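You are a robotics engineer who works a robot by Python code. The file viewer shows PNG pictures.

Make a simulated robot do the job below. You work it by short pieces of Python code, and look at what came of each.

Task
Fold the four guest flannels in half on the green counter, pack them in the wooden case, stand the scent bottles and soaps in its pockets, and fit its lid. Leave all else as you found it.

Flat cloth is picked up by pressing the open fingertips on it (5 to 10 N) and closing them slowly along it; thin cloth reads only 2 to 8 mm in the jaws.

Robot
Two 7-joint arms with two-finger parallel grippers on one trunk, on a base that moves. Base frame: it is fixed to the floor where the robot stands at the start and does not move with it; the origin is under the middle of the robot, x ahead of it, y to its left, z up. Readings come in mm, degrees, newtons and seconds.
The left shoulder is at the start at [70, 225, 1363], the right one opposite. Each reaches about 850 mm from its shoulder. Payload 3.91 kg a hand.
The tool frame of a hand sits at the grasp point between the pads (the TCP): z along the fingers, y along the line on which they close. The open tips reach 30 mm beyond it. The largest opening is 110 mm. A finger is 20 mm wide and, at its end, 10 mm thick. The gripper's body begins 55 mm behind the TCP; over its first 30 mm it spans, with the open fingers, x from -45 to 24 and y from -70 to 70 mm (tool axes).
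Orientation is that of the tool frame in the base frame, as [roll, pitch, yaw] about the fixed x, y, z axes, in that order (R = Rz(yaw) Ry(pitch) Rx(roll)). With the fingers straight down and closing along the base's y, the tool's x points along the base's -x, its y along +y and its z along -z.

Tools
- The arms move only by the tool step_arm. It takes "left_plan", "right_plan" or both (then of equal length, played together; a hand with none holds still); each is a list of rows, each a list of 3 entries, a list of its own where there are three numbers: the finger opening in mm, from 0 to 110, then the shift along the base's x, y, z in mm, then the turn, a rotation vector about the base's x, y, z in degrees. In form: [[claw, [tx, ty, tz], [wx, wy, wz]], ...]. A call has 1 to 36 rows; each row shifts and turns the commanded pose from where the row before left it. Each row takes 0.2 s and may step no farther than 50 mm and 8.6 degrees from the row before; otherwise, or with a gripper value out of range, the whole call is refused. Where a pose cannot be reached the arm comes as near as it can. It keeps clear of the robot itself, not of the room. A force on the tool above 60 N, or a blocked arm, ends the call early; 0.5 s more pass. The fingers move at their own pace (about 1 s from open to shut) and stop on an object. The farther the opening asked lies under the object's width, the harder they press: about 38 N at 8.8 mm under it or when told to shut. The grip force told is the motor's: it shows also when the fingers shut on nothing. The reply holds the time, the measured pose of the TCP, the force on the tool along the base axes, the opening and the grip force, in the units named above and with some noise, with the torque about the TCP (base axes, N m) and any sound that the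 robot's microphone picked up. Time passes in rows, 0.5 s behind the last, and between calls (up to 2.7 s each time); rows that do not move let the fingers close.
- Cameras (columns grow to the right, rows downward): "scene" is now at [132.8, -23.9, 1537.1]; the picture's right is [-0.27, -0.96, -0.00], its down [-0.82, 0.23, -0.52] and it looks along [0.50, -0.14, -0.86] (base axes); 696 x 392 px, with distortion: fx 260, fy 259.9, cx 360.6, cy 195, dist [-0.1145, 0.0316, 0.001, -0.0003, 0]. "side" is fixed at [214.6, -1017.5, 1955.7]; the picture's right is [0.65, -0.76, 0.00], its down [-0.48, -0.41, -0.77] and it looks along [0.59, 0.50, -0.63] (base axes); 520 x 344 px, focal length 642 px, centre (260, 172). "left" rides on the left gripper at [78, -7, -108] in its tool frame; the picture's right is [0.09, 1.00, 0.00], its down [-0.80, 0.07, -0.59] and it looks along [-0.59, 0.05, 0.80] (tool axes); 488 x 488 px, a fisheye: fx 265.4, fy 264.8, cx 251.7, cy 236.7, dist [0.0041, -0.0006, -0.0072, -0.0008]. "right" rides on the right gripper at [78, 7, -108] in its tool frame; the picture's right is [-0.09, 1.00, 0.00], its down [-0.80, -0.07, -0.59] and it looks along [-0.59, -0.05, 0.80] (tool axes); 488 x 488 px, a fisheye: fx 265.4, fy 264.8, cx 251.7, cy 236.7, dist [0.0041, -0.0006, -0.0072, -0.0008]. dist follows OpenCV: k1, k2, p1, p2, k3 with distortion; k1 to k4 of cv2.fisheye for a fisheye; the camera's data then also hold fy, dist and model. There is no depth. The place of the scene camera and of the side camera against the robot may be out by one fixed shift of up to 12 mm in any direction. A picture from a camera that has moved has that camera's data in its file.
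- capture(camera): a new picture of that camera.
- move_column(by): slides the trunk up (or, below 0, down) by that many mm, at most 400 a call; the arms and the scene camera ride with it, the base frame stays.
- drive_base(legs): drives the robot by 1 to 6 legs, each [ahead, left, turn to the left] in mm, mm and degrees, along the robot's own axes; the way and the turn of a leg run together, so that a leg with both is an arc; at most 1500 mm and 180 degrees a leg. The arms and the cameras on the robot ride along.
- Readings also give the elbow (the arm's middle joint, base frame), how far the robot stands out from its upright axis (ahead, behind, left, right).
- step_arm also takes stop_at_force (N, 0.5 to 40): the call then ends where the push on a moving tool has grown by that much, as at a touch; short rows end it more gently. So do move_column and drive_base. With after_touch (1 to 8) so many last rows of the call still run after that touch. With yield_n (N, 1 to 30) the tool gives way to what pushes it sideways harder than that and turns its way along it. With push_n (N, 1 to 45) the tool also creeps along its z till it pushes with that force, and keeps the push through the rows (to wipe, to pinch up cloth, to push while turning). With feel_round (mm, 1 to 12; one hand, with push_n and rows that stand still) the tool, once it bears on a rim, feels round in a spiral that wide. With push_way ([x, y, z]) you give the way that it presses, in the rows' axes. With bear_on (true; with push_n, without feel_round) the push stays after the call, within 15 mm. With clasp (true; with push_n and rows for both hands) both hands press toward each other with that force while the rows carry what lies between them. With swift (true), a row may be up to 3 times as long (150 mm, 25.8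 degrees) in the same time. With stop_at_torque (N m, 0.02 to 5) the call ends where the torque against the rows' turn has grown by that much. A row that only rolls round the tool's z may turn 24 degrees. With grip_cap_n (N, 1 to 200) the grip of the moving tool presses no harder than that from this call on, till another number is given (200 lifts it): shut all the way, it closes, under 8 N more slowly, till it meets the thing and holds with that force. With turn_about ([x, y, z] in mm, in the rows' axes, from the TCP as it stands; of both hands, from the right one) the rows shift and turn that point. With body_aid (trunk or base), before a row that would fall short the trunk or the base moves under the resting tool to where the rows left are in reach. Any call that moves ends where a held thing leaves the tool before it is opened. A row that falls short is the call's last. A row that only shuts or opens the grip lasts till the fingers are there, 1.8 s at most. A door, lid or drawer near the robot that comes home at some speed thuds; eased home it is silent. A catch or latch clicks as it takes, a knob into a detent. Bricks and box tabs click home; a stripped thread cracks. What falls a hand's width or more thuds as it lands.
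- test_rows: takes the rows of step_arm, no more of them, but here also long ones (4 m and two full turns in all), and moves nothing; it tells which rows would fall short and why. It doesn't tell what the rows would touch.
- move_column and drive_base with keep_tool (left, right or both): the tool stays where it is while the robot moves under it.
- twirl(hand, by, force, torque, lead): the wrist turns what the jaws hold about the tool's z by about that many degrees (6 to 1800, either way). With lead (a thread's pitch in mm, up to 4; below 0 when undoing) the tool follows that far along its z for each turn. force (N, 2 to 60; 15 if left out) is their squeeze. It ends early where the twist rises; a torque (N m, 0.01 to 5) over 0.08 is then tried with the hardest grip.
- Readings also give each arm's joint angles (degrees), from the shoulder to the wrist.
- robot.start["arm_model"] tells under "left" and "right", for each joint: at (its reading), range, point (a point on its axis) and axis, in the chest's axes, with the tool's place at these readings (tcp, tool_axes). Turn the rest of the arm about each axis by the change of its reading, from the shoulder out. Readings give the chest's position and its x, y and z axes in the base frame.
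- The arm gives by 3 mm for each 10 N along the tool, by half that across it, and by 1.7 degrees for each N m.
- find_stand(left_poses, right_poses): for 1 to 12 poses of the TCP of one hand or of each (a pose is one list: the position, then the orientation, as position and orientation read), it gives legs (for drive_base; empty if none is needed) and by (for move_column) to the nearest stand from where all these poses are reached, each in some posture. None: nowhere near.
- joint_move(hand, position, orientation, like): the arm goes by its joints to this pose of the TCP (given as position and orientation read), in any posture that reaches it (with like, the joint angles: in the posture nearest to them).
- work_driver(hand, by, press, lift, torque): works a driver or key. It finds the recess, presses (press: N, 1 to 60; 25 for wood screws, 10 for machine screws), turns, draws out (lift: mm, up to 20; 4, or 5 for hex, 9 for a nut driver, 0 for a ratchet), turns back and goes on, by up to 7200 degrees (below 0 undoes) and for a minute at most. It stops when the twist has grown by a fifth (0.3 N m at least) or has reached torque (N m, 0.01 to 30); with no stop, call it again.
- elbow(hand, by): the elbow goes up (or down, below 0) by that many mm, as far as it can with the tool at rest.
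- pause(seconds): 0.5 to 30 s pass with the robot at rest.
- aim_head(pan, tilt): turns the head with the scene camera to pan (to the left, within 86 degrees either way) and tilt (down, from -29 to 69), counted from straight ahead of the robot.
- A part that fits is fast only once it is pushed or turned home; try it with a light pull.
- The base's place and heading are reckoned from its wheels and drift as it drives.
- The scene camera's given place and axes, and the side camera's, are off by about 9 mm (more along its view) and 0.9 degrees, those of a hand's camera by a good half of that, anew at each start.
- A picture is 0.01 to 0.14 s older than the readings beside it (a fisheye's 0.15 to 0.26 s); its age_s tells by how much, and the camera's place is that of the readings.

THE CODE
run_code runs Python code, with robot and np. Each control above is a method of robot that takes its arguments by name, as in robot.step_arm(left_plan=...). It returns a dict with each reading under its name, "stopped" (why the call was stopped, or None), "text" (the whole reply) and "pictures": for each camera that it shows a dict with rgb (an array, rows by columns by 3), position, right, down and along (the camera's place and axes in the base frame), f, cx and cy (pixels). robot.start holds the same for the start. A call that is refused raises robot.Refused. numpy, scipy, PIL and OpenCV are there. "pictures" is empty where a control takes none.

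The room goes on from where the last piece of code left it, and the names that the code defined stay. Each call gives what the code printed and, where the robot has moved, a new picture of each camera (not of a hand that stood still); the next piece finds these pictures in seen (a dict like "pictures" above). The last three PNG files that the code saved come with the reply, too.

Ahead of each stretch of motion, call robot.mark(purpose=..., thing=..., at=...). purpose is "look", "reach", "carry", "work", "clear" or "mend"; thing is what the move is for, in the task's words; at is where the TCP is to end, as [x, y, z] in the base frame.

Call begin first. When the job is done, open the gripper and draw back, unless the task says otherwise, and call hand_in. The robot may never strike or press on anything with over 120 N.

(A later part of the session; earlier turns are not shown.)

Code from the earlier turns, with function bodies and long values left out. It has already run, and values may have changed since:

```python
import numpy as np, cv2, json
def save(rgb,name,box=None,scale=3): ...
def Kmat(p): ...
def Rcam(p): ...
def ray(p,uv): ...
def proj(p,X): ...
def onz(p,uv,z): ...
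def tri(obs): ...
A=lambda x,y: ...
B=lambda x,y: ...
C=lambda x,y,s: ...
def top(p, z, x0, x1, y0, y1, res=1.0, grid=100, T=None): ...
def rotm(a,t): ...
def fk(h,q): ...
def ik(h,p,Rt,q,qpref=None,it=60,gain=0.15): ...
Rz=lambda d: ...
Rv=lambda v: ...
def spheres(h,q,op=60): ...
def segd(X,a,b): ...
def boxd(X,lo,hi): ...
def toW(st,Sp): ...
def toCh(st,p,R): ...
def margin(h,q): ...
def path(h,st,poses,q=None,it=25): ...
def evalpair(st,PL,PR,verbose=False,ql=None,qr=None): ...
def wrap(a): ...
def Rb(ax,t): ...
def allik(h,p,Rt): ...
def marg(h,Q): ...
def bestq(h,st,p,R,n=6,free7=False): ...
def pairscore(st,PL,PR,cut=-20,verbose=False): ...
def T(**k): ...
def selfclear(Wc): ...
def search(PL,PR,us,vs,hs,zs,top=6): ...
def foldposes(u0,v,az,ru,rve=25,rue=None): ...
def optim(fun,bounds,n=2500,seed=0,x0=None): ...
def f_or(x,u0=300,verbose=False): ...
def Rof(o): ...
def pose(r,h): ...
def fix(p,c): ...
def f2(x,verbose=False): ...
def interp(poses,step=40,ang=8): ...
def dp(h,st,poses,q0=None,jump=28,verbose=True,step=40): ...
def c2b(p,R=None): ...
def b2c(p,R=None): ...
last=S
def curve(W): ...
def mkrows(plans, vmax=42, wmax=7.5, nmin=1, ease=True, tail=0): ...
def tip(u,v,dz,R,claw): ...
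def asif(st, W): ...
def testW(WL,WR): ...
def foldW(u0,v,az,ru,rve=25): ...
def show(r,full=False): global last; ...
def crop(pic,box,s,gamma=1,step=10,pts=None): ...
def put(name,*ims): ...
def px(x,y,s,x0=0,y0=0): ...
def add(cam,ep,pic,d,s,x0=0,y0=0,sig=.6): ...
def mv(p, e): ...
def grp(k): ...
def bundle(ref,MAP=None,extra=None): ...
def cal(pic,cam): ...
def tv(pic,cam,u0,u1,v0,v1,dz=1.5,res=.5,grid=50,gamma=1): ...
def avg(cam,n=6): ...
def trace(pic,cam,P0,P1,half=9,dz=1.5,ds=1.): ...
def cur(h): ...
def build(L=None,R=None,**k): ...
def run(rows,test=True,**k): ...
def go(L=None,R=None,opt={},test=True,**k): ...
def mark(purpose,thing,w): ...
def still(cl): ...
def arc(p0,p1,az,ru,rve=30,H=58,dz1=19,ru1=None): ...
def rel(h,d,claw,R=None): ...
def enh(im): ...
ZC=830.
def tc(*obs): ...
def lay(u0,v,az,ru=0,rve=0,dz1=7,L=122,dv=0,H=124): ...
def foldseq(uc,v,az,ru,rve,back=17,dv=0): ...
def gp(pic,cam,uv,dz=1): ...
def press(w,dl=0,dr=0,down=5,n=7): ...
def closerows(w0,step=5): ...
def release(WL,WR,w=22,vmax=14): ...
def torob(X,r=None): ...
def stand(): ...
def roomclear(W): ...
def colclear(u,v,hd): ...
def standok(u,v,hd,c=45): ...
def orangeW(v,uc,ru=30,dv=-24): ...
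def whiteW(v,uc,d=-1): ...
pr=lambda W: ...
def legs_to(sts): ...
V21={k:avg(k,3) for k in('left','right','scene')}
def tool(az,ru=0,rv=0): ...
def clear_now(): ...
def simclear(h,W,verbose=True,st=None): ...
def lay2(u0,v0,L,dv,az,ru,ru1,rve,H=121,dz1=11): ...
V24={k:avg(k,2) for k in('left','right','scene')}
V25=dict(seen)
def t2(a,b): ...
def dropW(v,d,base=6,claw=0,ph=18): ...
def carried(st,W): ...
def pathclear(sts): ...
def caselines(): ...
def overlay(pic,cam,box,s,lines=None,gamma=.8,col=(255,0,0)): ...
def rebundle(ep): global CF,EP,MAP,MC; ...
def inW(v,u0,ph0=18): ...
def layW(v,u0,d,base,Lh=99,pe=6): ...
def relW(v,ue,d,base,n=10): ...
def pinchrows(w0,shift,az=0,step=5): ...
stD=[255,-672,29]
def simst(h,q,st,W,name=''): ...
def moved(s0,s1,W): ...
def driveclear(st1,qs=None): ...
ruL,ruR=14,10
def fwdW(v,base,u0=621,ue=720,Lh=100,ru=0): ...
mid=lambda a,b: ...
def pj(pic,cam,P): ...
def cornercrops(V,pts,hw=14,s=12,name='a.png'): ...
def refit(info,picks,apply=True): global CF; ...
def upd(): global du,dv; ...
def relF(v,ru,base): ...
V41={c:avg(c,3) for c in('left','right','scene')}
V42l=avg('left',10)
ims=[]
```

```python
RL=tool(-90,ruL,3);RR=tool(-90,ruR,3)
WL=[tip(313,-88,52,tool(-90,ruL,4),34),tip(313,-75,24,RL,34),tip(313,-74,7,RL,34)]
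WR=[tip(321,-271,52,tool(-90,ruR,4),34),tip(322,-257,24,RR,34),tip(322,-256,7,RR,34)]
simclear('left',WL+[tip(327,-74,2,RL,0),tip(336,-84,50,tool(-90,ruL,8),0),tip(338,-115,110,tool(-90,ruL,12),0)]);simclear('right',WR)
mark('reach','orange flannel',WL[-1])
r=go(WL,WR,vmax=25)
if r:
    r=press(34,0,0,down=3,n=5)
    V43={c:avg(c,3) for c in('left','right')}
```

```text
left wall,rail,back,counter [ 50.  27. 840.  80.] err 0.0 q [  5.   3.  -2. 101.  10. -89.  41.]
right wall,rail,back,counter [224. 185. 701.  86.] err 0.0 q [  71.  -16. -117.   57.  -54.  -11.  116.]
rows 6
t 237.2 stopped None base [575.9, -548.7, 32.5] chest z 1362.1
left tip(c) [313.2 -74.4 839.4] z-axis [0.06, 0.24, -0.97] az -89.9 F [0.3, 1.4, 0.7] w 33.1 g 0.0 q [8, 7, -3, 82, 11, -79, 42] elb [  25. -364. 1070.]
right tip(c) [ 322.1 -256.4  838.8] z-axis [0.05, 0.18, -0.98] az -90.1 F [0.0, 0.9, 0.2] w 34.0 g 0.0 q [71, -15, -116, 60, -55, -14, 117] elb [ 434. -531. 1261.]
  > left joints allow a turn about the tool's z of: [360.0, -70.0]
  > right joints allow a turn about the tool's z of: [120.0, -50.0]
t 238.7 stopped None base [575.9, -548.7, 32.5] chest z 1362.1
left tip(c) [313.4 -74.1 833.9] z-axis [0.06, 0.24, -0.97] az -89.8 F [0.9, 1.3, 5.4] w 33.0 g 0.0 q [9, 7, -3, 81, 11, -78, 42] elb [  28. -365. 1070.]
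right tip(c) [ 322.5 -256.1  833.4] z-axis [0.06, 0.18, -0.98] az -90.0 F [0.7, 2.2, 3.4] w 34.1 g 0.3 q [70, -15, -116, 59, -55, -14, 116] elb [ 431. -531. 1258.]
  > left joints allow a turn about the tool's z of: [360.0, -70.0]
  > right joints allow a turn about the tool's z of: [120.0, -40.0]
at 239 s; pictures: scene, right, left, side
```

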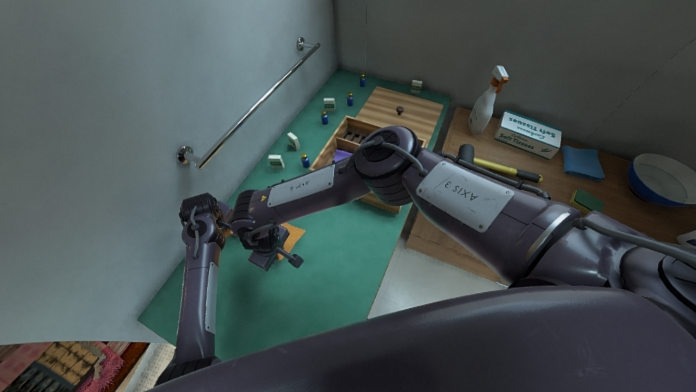

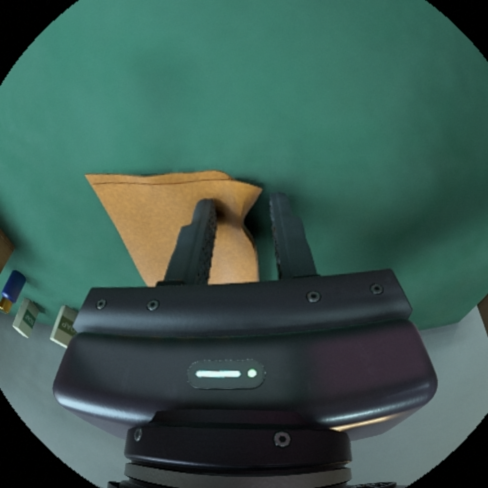

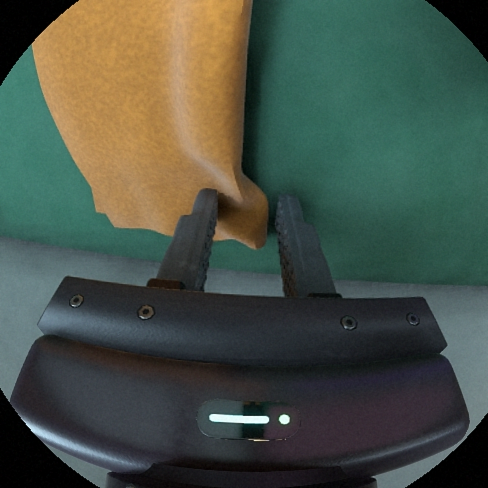

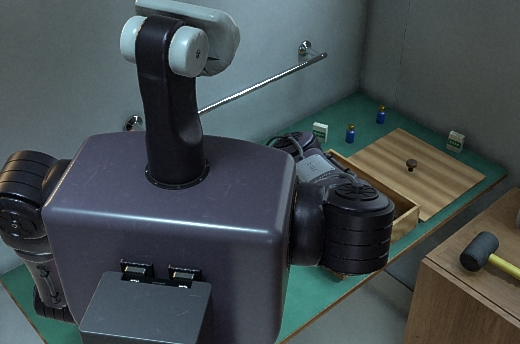

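```python
mark('reach','orange flannel',tip(327,-74,1.5,RL,0))
r=run(dict(left_plan=pinchrows(34,14,step=6),right_plan=pinchrows(34,14,step=6)),test=False,push_n=5,push_way=[0,0,-1])
V44={c:avg(c,3) for c in('left','right')}
put('a.png',crop(V44['left'],(60,60,360,300),3,.9),crop(V44['right'],(60,60,360,300),3,.9))
```

```text
t 241.9 stopped None base [575.9, -548.7, 32.5] chest z 1362.1
left tip(c) [326.3 -74.1 837.2] z-axis [0.06, 0.24, -0.97] az -89.8 F [-2.1, 1.1, 8.0] w 2.2 g 38.7 q [11, 6, -5, 79, 12, -78, 42] elb [  37. -359. 1073.]
right tip(c) [ 334.  -256.1  834.4] z-axis [0.05, 0.18, -0.98] az -89.9 F [-3.0, 0.5, 3.0] w 2.6 g 9.3 q [71, -14, -116, 59, -54, -12, 115] elb [ 436. -534. 1259.]
  > left joints allow a turn about the tool's z of: [360.0, -80.0]
  > right joints allow a turn about the tool's z of: [120.0, -60.0]
at 242 s; pictures: scene, right, left, side, a.png
```

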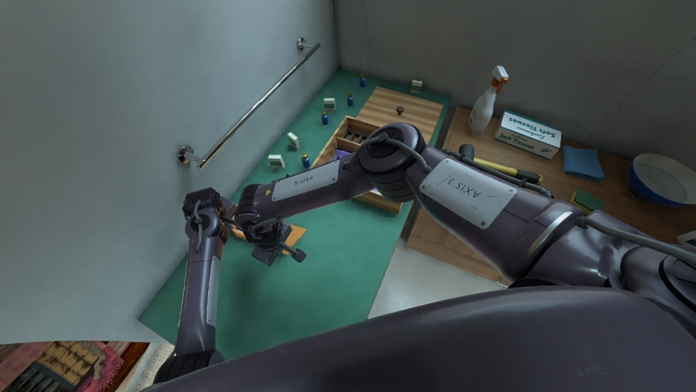

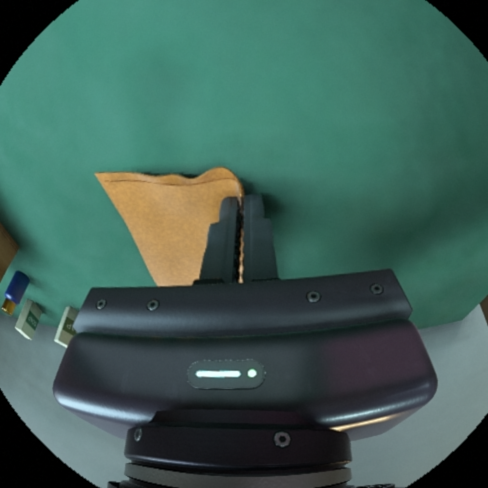

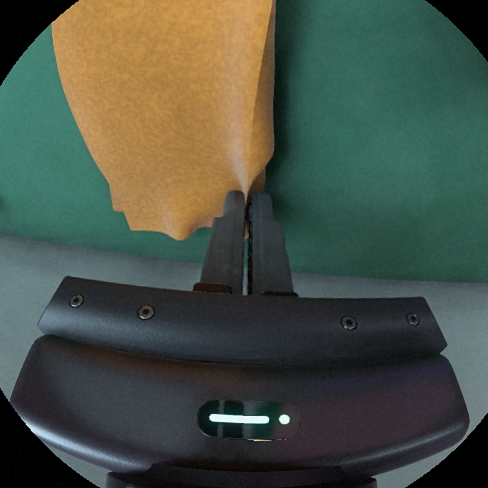

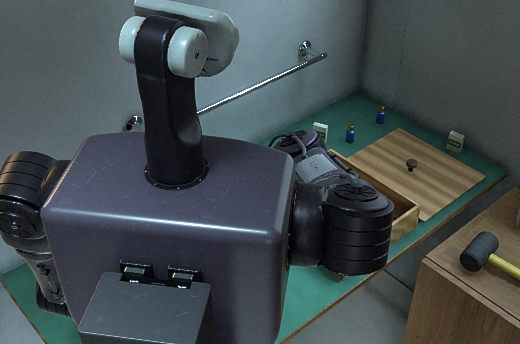

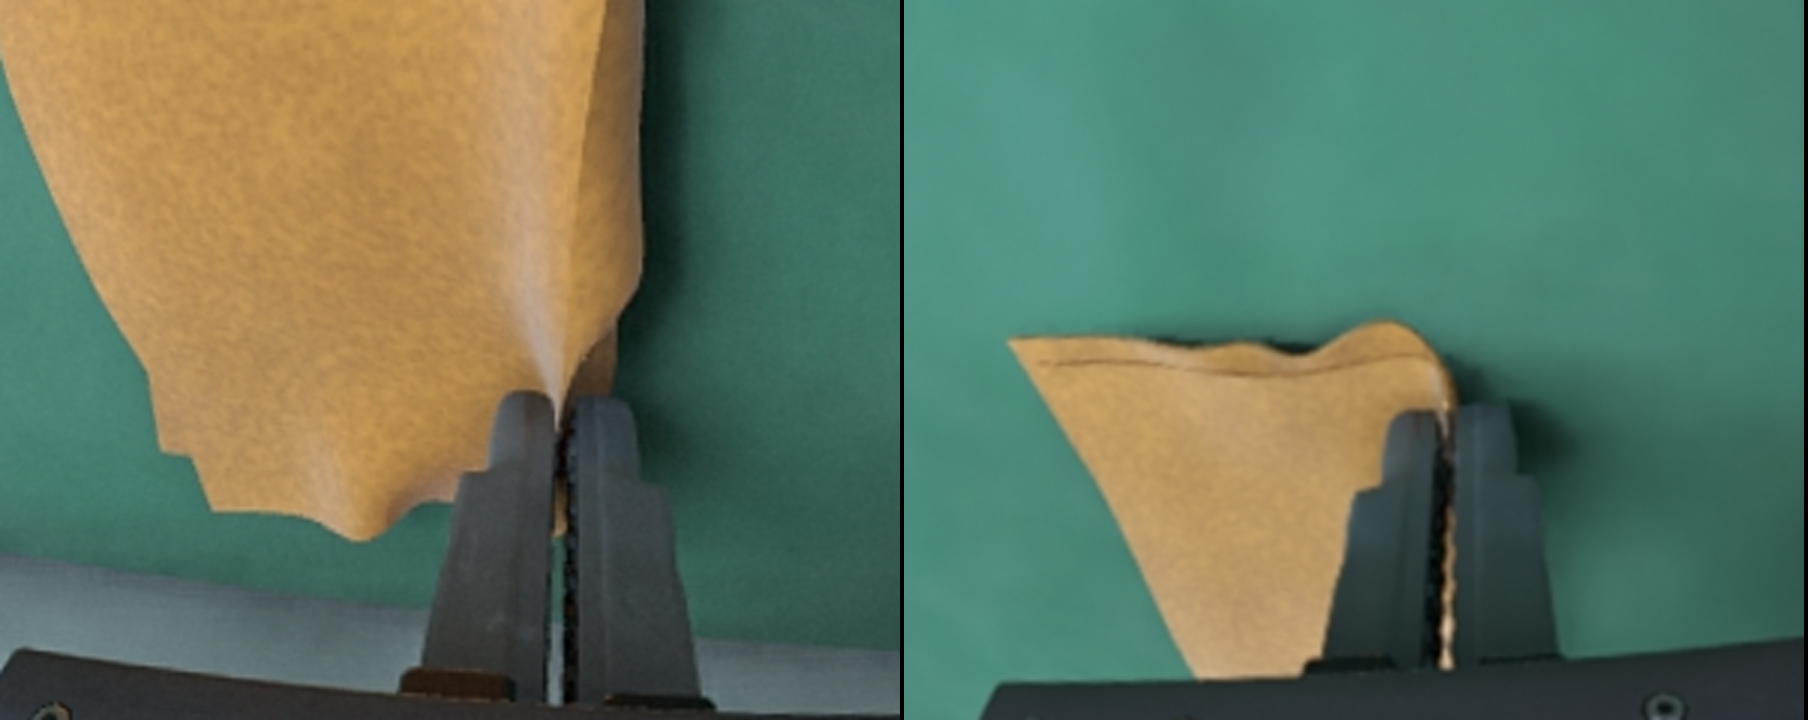

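```python
cL=carried(stD,[tip(598,-287,192,tool(-90,ruL,18),0)]);cR=carried(stD,[tip(598,-468.5,192,tool(-90,ruR,18),0)])
print(cL[0][0],cR[0][0])
WL=[tip(327,-74.5,12,RL,0),tip(336,-84,52,tool(-90,ruL,8),0),tip(340,-118,112,tool(-88,ruL,12),0)]
WR=[tip(335,-256,11,RR,0),tip(344,-265.5,52,tool(-90,ruR,8),0),tip(353,-299,112,tool(-88,ruR,12),0)]
WL+=[mid(WL[-1],cL[0])]+cL;WR+=[mid(WR[-1],cR[0])]+cR
print([np.linalg.norm((a[0]+30*a[1][:,2])-(b[0]+30*b[1][:,2])).round(1) for a,b in zip(WL,WR)])
simclear('left',WL);simclear('right',WR)
mark('carry','orange flannel',WL[-1])
r=go(WL,WR,vmax=24,tail=2)
print(driveclear(stD),pathclear([stD]))
V45={c:avg(c,3) for c in('left','right')}
put('a.png',crop(V45['left'],(130,0,370,240),4,.9),crop(V45['right'],(130,40,370,280),4,.9))
```

```text
[ 345.8 -213.3 1052.1] [ 381.  -389.3 1051.8]
[np.float64(181.7), np.float64(181.7), np.float64(181.5), np.float64(181.1), np.float64(181.5)]
left wall,rail,back,counter [ 50.  27. 836.  82.] err 0.0 q [   5.   14.  -22.  119.   20. -100.   64.]
right wall,rail,back,counter [224. 178. 646.  82.] err 0.0 q [  93.   10. -104.  112.  -81.  -22.  134.]
rows 14
t 245.0 stopped None base [575.9, -548.7, 32.5] chest z 1362.8
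left tip(c) [ 354.8 -205.6 1020.8] z-axis [0.26, 0.28, -0.93] az -79.3 F [0.5, 2.4, -0.3] w 2.2 g 38.5 q [4, 15, -23, 120, 20, -100, 64] elb [ -15. -355. 1073.]
right tip(c) [ 391.6 -383.6 1021.7] z-axis [0.27, 0.22, -0.94] az -78.8 F [0.9, 1.0, -1.1] w 2.6 g 9.3 q [104, 6, -114, 115, -70, -16, 139] elb [ 522. -596. 1427.]
  > left joints allow a turn about the tool's z of: [50.0, -130.0]
  > right joints allow a turn about the tool's z of: [30.0, -220.0]
{'left': array([185., 130., 603., 188.]), 'right': array([355., 289., 498., 253.])} 64
at 246 s; pictures: scene, right, left, side, a.png
```

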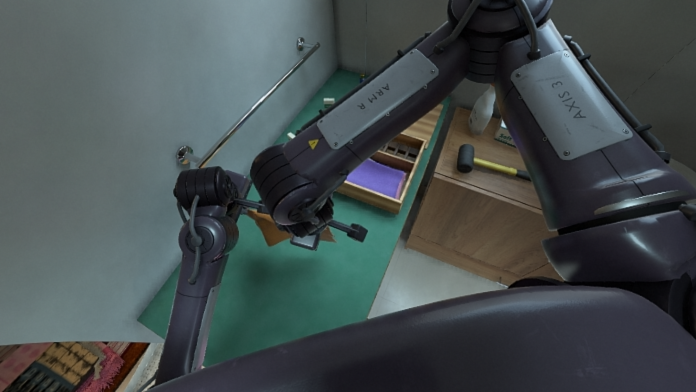

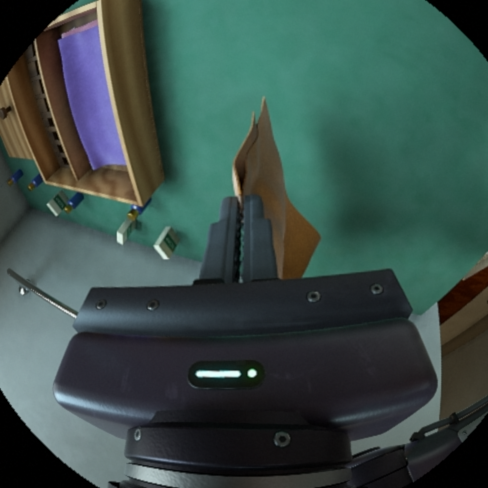

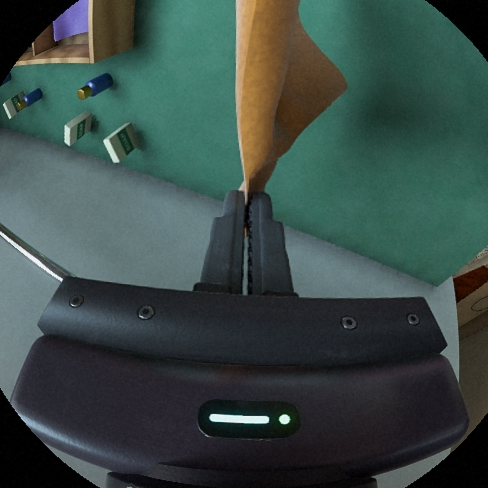

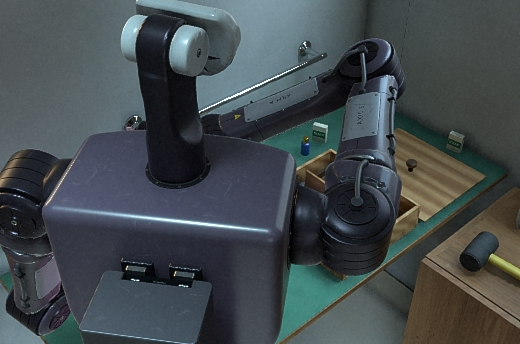

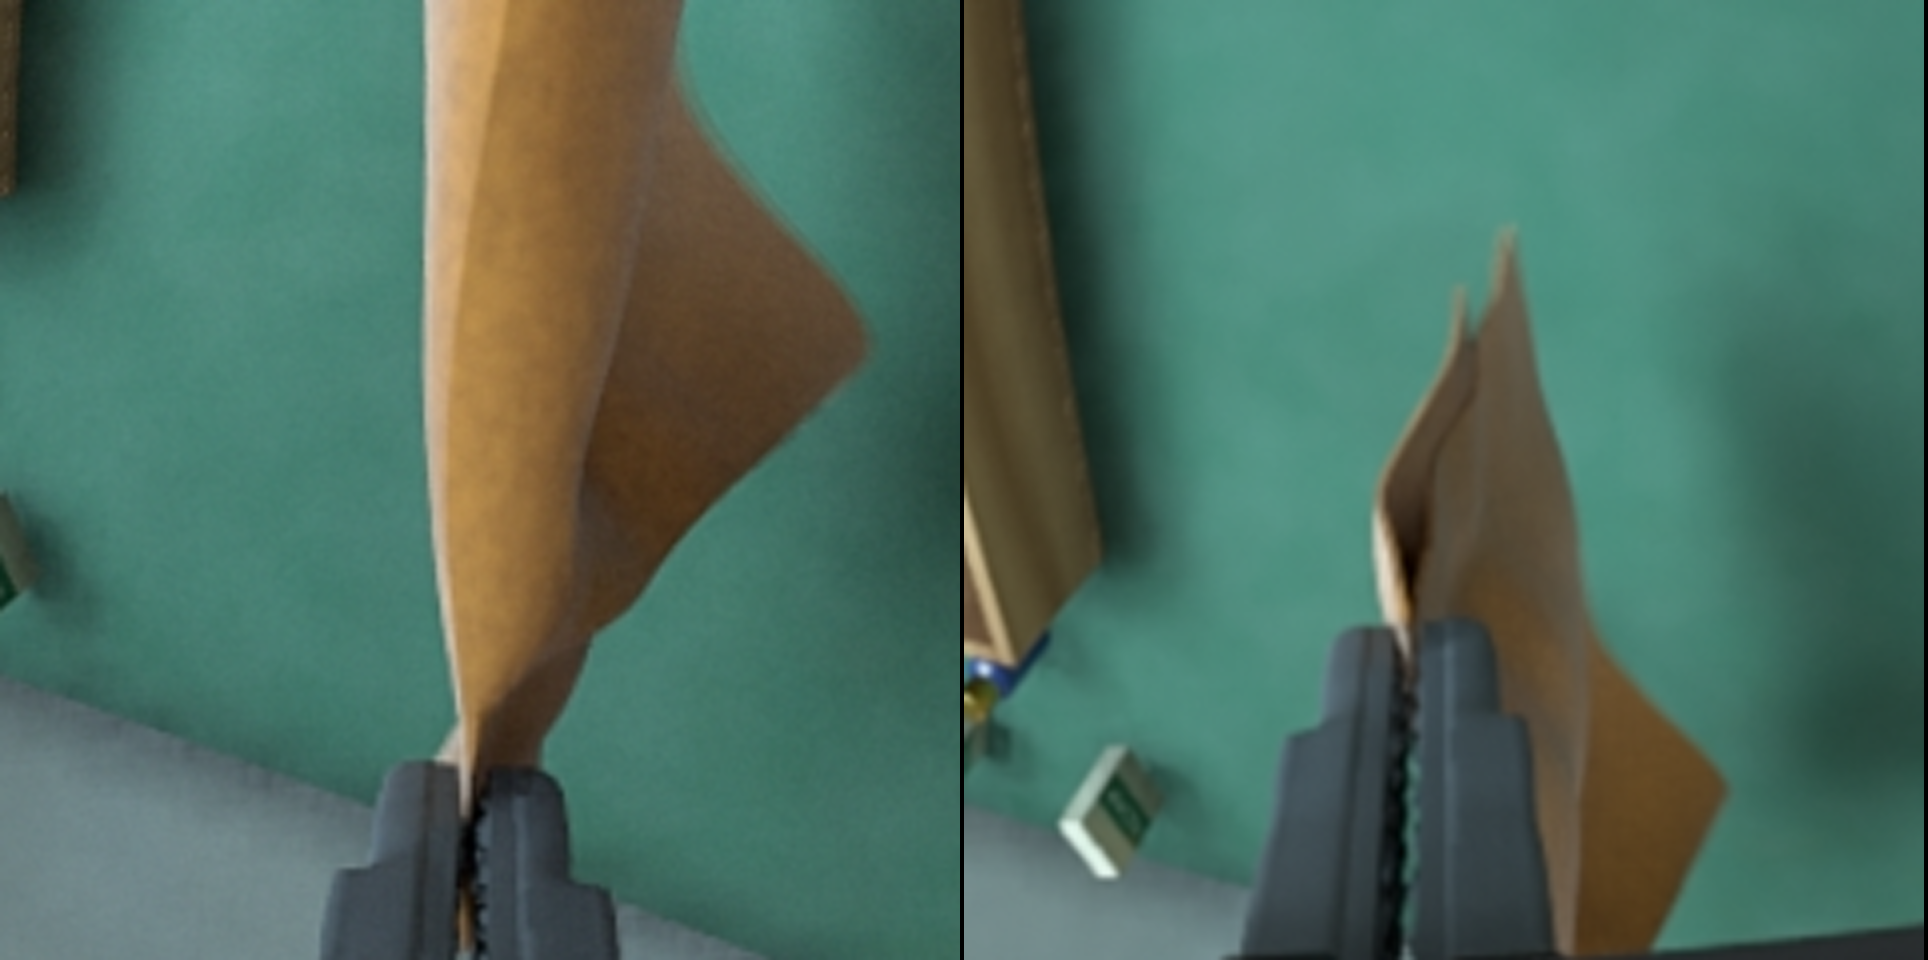

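```python
W45={c:avg(c,4) for c in('left','right','scene')}
put('a.png',crop(W45['left'],(130,0,370,240),4,.9),crop(W45['right'],(130,40,370,280),4,.9))
put('b.png',crop(W45['scene'],(230,190,350,270),9,.7))
print(tc((W45['left'],'left',(347,86)),(W45['right'],'right',(321,237))))
for h in('left','right'):
    p,R,c=cur(h);print(h,(p+30*R[:,2]-[0,0,ZC]).round(1))
```

```text
(array([ 321. , -259.9,   81.1]), [0.1, 0.1])
left [ 354.8 -205.6  190.8]
right [ 391.6 -383.6  191.7]
at 246 s; pictures: a.png, b.png
```

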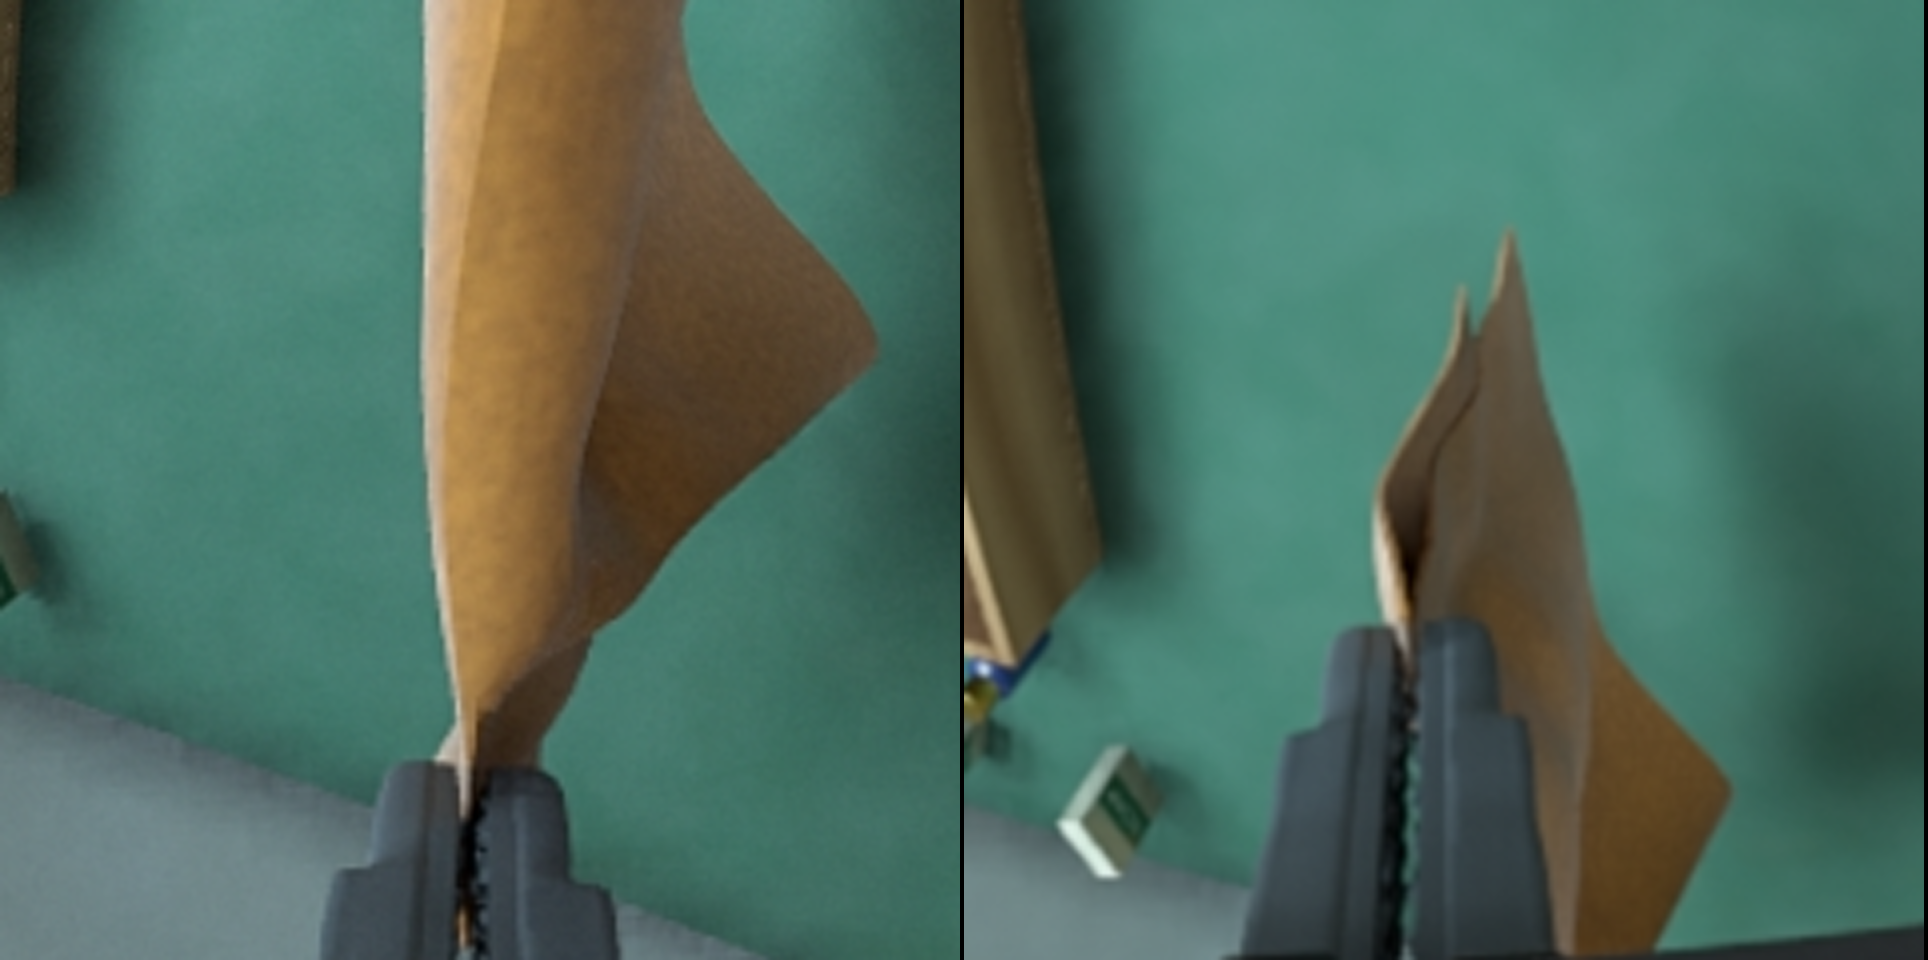

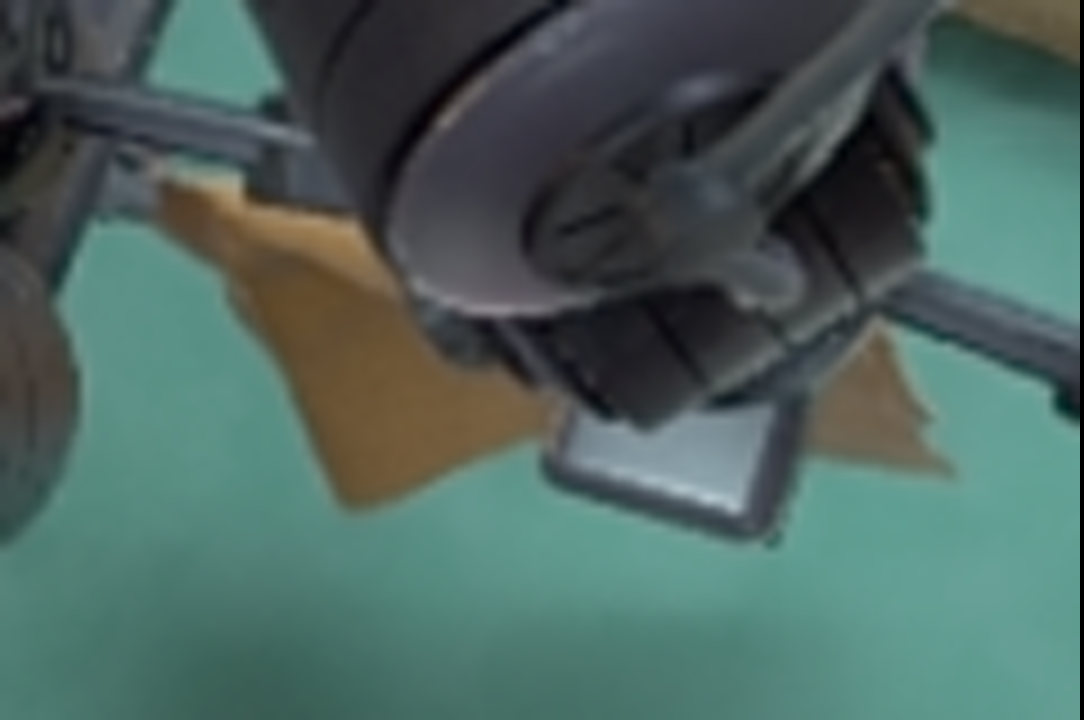

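```python
legs=legs_to([[250,-672,29]]);print(legs)
robot.mark(purpose='carry',thing='orange flannel',at=c2b([593,-378,ZC+218]).round().tolist())
r=robot.drive_base(legs=legs);show(r);print(stand())
_=avg('left',6)
V46={c:avg(c,4) for c in('left','right','scene')}
info=cornercrops(V46,[('left',(859,-225.8,73.4)),('right',(589.2,-530.8,73.4)),('right',(857.3,-530,73.4)),('right',(859,-225.8,73.4))])
```

```text
[[116.9, -108.3, -11.28]]
t 248.1 stopped None base [727.3, -593.7, 21.4] chest z 1362.8
left tip(c) [ 591.5 -289.8 1020.7] z-axis [0.31, 0.23, -0.92] az -90.3 F [0.2, 1.1, -0.7] w 2.2 g 37.7 q [4, 15, -23, 121, 20, -100, 64] elb [ 198. -363. 1073.]
right tip(c) [ 593.4 -471.  1021.5] z-axis [0.31, 0.16, -0.94] az -90.0 F [0.5, 0.1, -1.1] w 2.6 g 9.1 q [104, 6, -114, 115, -71, -16, 139] elb [ 679. -703. 1427.]
[np.float64(248.6522470191796), np.float64(-673.4376237168402), np.float64(29.184705096451356), 1362.8]
at 249 s; pictures: scene, right, left, side, a.png
```

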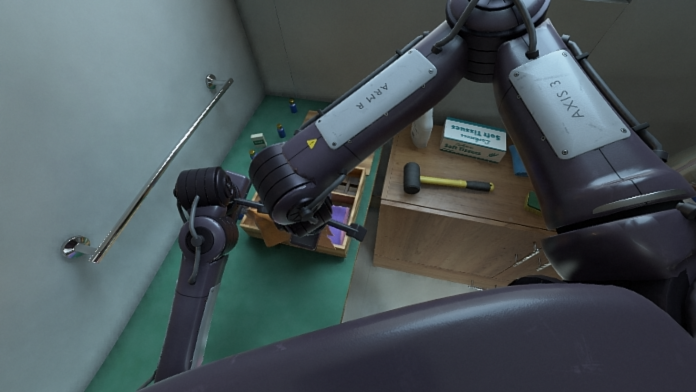

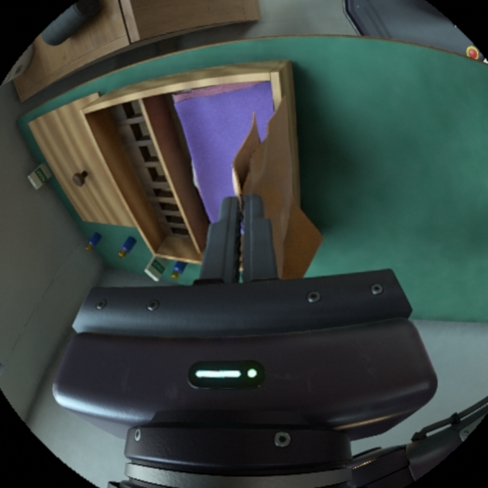

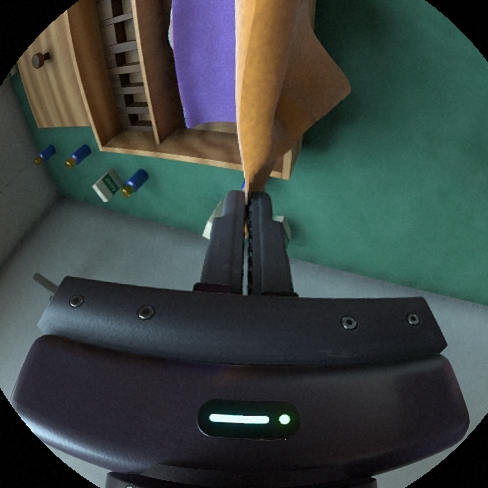

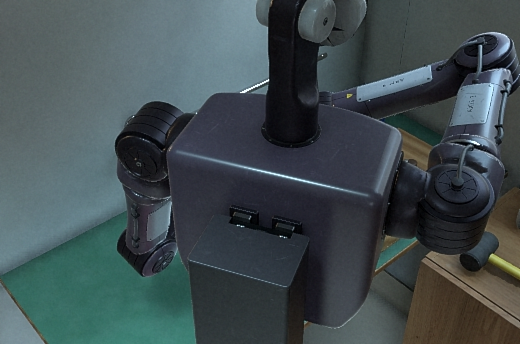

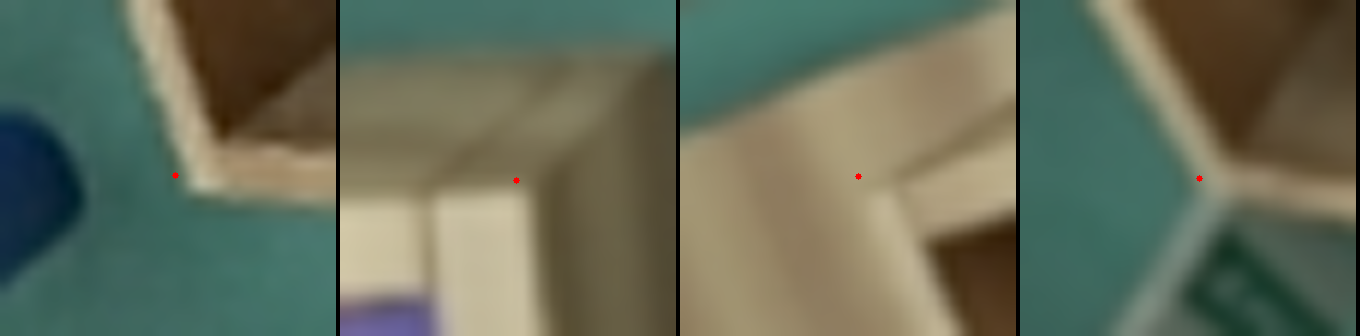

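```python
refit(info,[(188,194),(529,186),(869,193),(1211,191)]);upd()
def fwdO(v,ru):
    t=lambda p:tool(-90,ru,p)
    return [tip(622,v,188,t(18),0),tip(634,v,165,t(15),0),tip(629,v,138,t(11),0),tip(632,v,118,t(8),0),tip(650,v,102,t(5),0),tip(680,v,72,t(1),0),tip(708,v,43,t(-5),0),tip(720,v,33,t(-6),0)]
WL=fwdO(-285,ruL);WR=fwdO(-466.5,ruR)
simclear('left',WL);simclear('right',WR)
mark('carry','orange flannel',WL[-1])
r=go(WL,WR,vmax=17,tail=1)
V47={c:avg(c,4) for c in('left','right','scene')}
put('b.png',crop(V47['scene'],(250,180,360,260),10,.8))
put('c.png',tv(V47['left'],'left',590,770,-530,-230,dz=19,res=.35,gamma=.8),tv(V47['right'],'right',590,770,-530,-230,dz=19,res=.35,gamma=.8))
```

```text
shift [-3.3 -1.4  0.2] res [ 0.3 -0.4 -0.2  0.3 -0.1 -0.2  0.2 -0.2  0.4]
{'o': array([568.9, 105.8,   0. ]), 'a': np.float64(-7.531324004091263)} [ 248.7 -672.7   28.9 1362.8]
left wall,rail,back,counter [256. 186. 430. 108.] err 0.0 q [ 39.  -7. -29.  44.  16. -87.  73.]
right wall,rail,back,counter [431. 361. 430. 109.] err 0.0 q [  81.   16. -119.   70.  -48.    9.   86.]
rows 17
t 253.2 stopped None base [727.1, -593.6, 21.4] chest z 1362.8
left tip(c) [ 719.4 -284.9  865.4] z-axis [-0.1, 0.24, -0.97] az -90.0 F [0.8, 1.0, -0.2] w 2.2 g 38.1 q [36, -5, -30, 49, 16, -89, 73] elb [ 385. -382. 1134.]
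right tip(c) [ 719.8 -466.8  864.6] z-axis [-0.1, 0.18, -0.98] az -90.1 F [-0.2, -0.6, -0.1] w 2.6 g 9.4 q [85, 15, -126, 74, -42, 10, 92] elb [ 702. -749. 1326.]
  > left joints allow a turn about the tool's z of: [330.0, -80.0]
  > right joints allow a turn about the tool's z of: [160.0, -280.0]
at 253 s; pictures: scene, right, left, side, b.png, c.png
```

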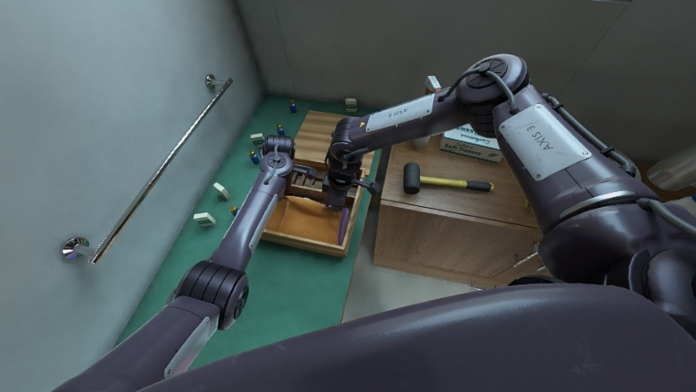

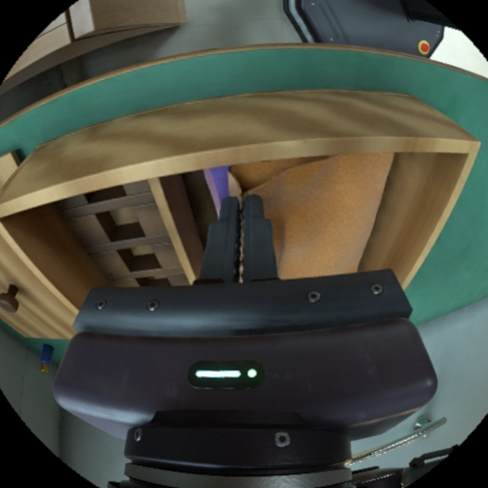

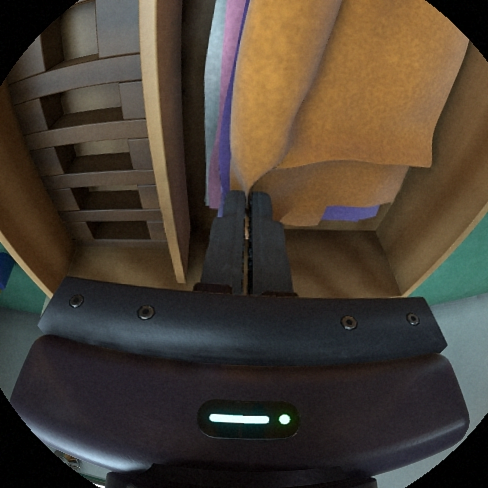

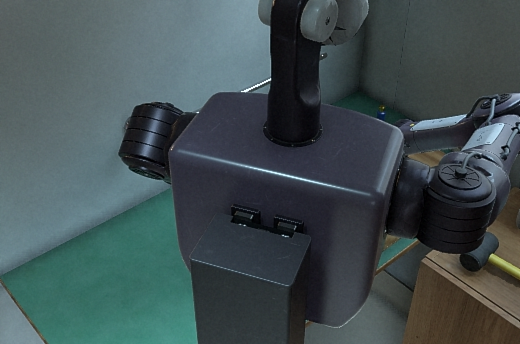

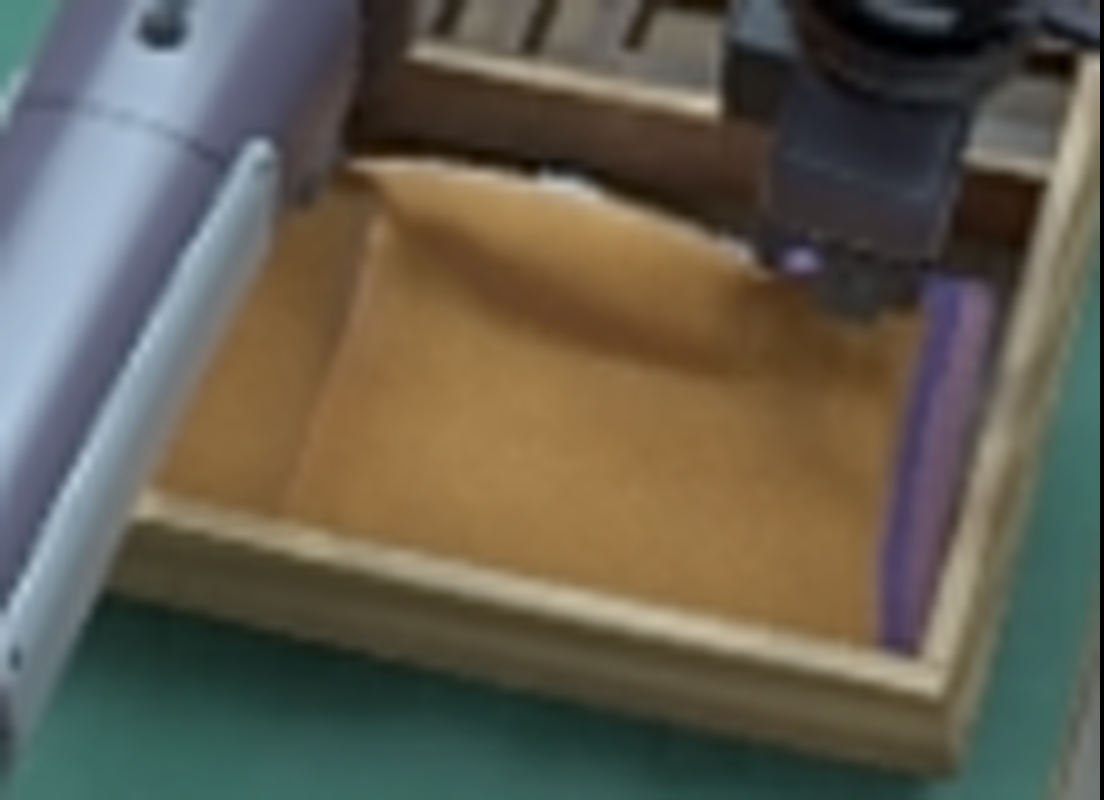

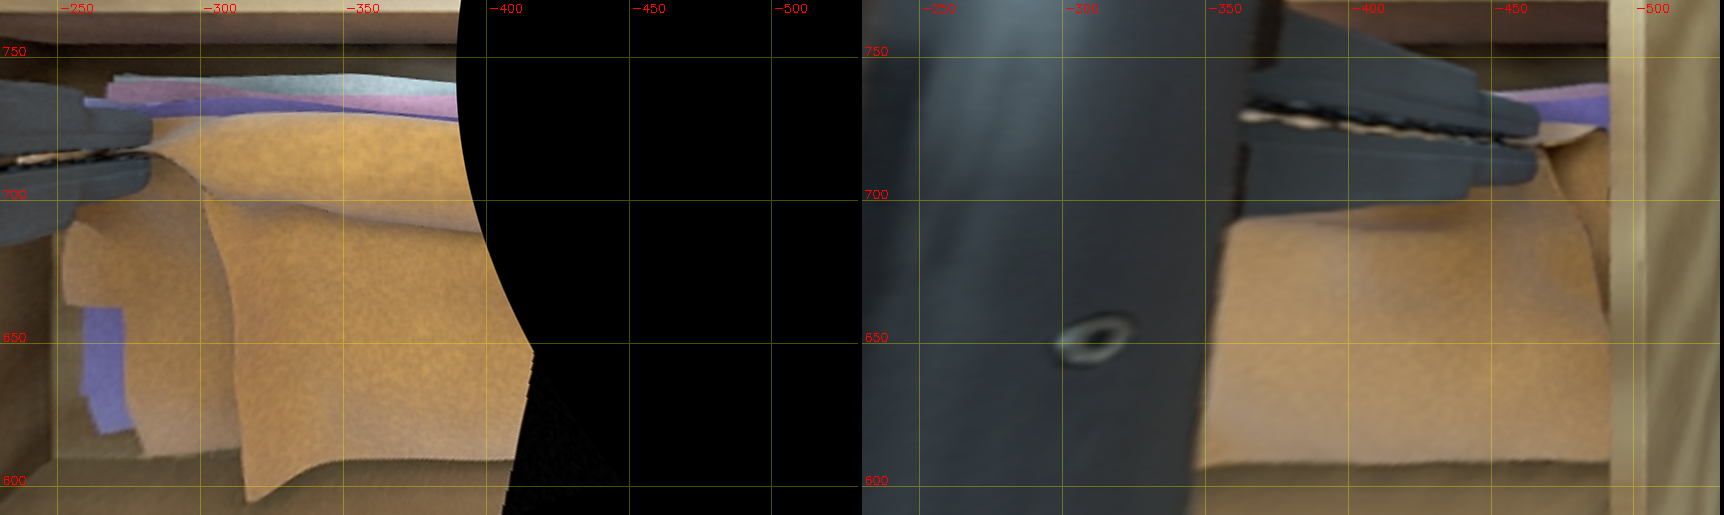

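```python
import time
for st in([40,-690,29],[0,-690,29],[20,-700,32]):
    print(st,'col',round(colclear(*st)),pathclear([st]))
    for h,v,ru in(('left',-300,ruL),('right',-481.5,ruR)):
        t=lambda p:tool(-90,ru,p)
        W0=moved(stand(),st,[cur(h),tip(600,v+15,190,t(18),0)])
        q=simst(h,last[h+'_joint angles'],st,W0+[tip(318,v,140,t(20),0)],'entry')
        q=simst(h,q,st,[tip(318,v,140,t(20),0),tip(325,v,90,t(12),0),tip(405,v,12,t(-3),0),tip(405,v,60,t(0),0),tip(300,v,40,t(3),0),tip(300,v,2,t(3),0)],'edge')
        q=simst(h,q,st,[tip(300,v,2,t(3),0),tip(340,v,80,t(10),0),tip(425,v,115,t(10),0),tip(510,v,80,t(8),0),tip(545,v,12,t(4),0)],'flip')
```

```text
[40, -690, 29] col 99 69
entry left wall,rail,back,counter [270. 205. 640. 108.] err 0.0 marg -11.0 q [-14.  13. -16. 126.  27. -86.  52.]
edge left wall,rail,back,counter [270. 211. 751.  80.] err 0.0 marg -9.0 q [ -7.  15. -25. 101.  29. -84.  59.]
flip left wall,rail,back,counter [274. 204. 623.  80.] err 0.0 marg -7.0 q [ 38.  -9. -25.  40.  18. -73.  68.]
entry right wall,rail,back,counter [446. 379. 639. 109.] err 0.0 marg 3.0 q [  88.   -5. -112.  109.  -81.  -28.  147.]
edge right wall,rail,back,counter [446. 383. 696.  81.] err 0.0 marg 4.0 q [  57.   12. -102.   92.  -61.  -38.  101.]
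flip right wall,rail,back,counter [448. 378. 623.  81.] err 0.0 marg 5.0 q [ 63.  19. -91.  64. -58. -18.  68.]
[0, -690, 29] col 123 69
entry left wall,rail,back,counter [270. 205. 680. 108.] err 0.0 marg -11.0 q [ -6.  13. -19. 119.  26. -88.  55.]
edge left wall,rail,back,counter [270. 211. 751.  80.] err 0.0 marg -7.0 q [  0.  13. -27.  94.  28. -85.  61.]
flip left wall,rail,back,counter [274. 204. 634.  80.] err 16.0 marg -5.0 q [ 54. -15. -21.  12.  12. -64.  75.]
entry right wall,rail,back,counter [446. 380. 679. 109.] err 0.0 marg 4.0 q [  88.    2. -111.  108.  -78.  -29.  138.]
edge right wall,rail,back,counter [446. 383. 734.  81.] err 0.0 marg 6.0 q [  58.   15. -100.   90.  -59.  -35.   96.]
flip right wall,rail,back,counter [448. 378. 623.  81.] err 0.0 marg 9.0 q [ 64.  16. -90.  53. -58. -14.  61.]
[20, -700, 32] col 123 69
entry left wall,rail,back,counter [259. 196. 680. 108.] err 0.0 marg -11.0 q [ -7.  11. -18. 120.  24. -87.  52.]
edge left wall,rail,back,counter [270. 211. 751.  80.] err 0.0 marg -6.0 q [ -0.  13. -27.  95.  27. -84.  59.]
flip left wall,rail,back,counter [274. 204. 624.  80.] err 0.0 marg -5.0 q [ 57. -16. -26.   7.   0. -60.  86.]
entry right wall,rail,back,counter [434. 369. 670. 109.] err 0.0 marg 4.0 q [  88.    0. -111.  108.  -80.  -28.  144.]
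edge right wall,rail,back,counter [446. 383. 707.  81.] err 0.0 marg 4.0 q [  57.   15. -100.   91.  -60.  -37.  100.]
flip right wall,rail,back,counter [448. 378. 623.  81.] err 0.0 marg 7.0 q [ 63.  21. -90.  61. -58. -17.  66.]
at 253 s; pictures: none, as the robot has not moved
```

```python
def outO(v,ru):
    t=lambda p:tool(-90,ru,p)
    return [tip(708,v,48,t(-3),0),tip(678,v,88,t(3),0),tip(648,v,140,t(13),0),tip(625,v,195,t(22),0),tip(590,v,205,t(25),0)]
WL=outO(-285,ruL);WR=outO(-466.5,ruR)
simclear('left',WL);simclear('right',WR)
mark('mend','orange flannel',WL[-1])
r=go(WL,WR,vmax=24,tail=1)
stM=[40,-690,29]
if r:
    print(driveclear(stM),pathclear([stM]))
    V48={c:avg(c,2) for c in('left','right','scene')}
    put('b.png',crop(V48['scene'],(230,180,360,270),9,.8))
```

```text
left wall,rail,back,counter [253. 185. 431. 108.] err 0.0 q [ -1.  11. -18. 124.  22. -93.  57.]
right wall,rail,back,counter [430. 360. 431. 109.] err 0.0 q [ 101.    1. -110.  113.  -81.  -21.  144.]
rows 13
t 257.0 stopped None base [727.1, -593.6, 21.5] chest z 1362.7
left tip(c) [ 590.6 -284.4 1036.7] z-axis [0.42, 0.22, -0.88] az -90.0 F [1.3, 0.8, -1.3] w 2.2 g 38.2 q [-1, 12, -18, 126, 22, -94, 58] elb [ 182. -385. 1068.]
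right tip(c) [ 590.4 -466.6 1036.1] z-axis [0.42, 0.15, -0.89] az -90.0 F [-0.2, 0.2, -0.3] w 2.6 g 9.3 q [110, -4, -116, 115, -73, -15, 148] elb [ 647. -667. 1456.]
  > left joints allow a turn about the tool's z of: [190.0, -140.0]
  > right joints allow a turn about the tool's z of: [20.0, -150.0]
{'left': array([256., 188., 618., 183.]), 'right': array([431., 362., 537., 257.])} 69
at 258 s; pictures: scene, right, left, side, b.png
```

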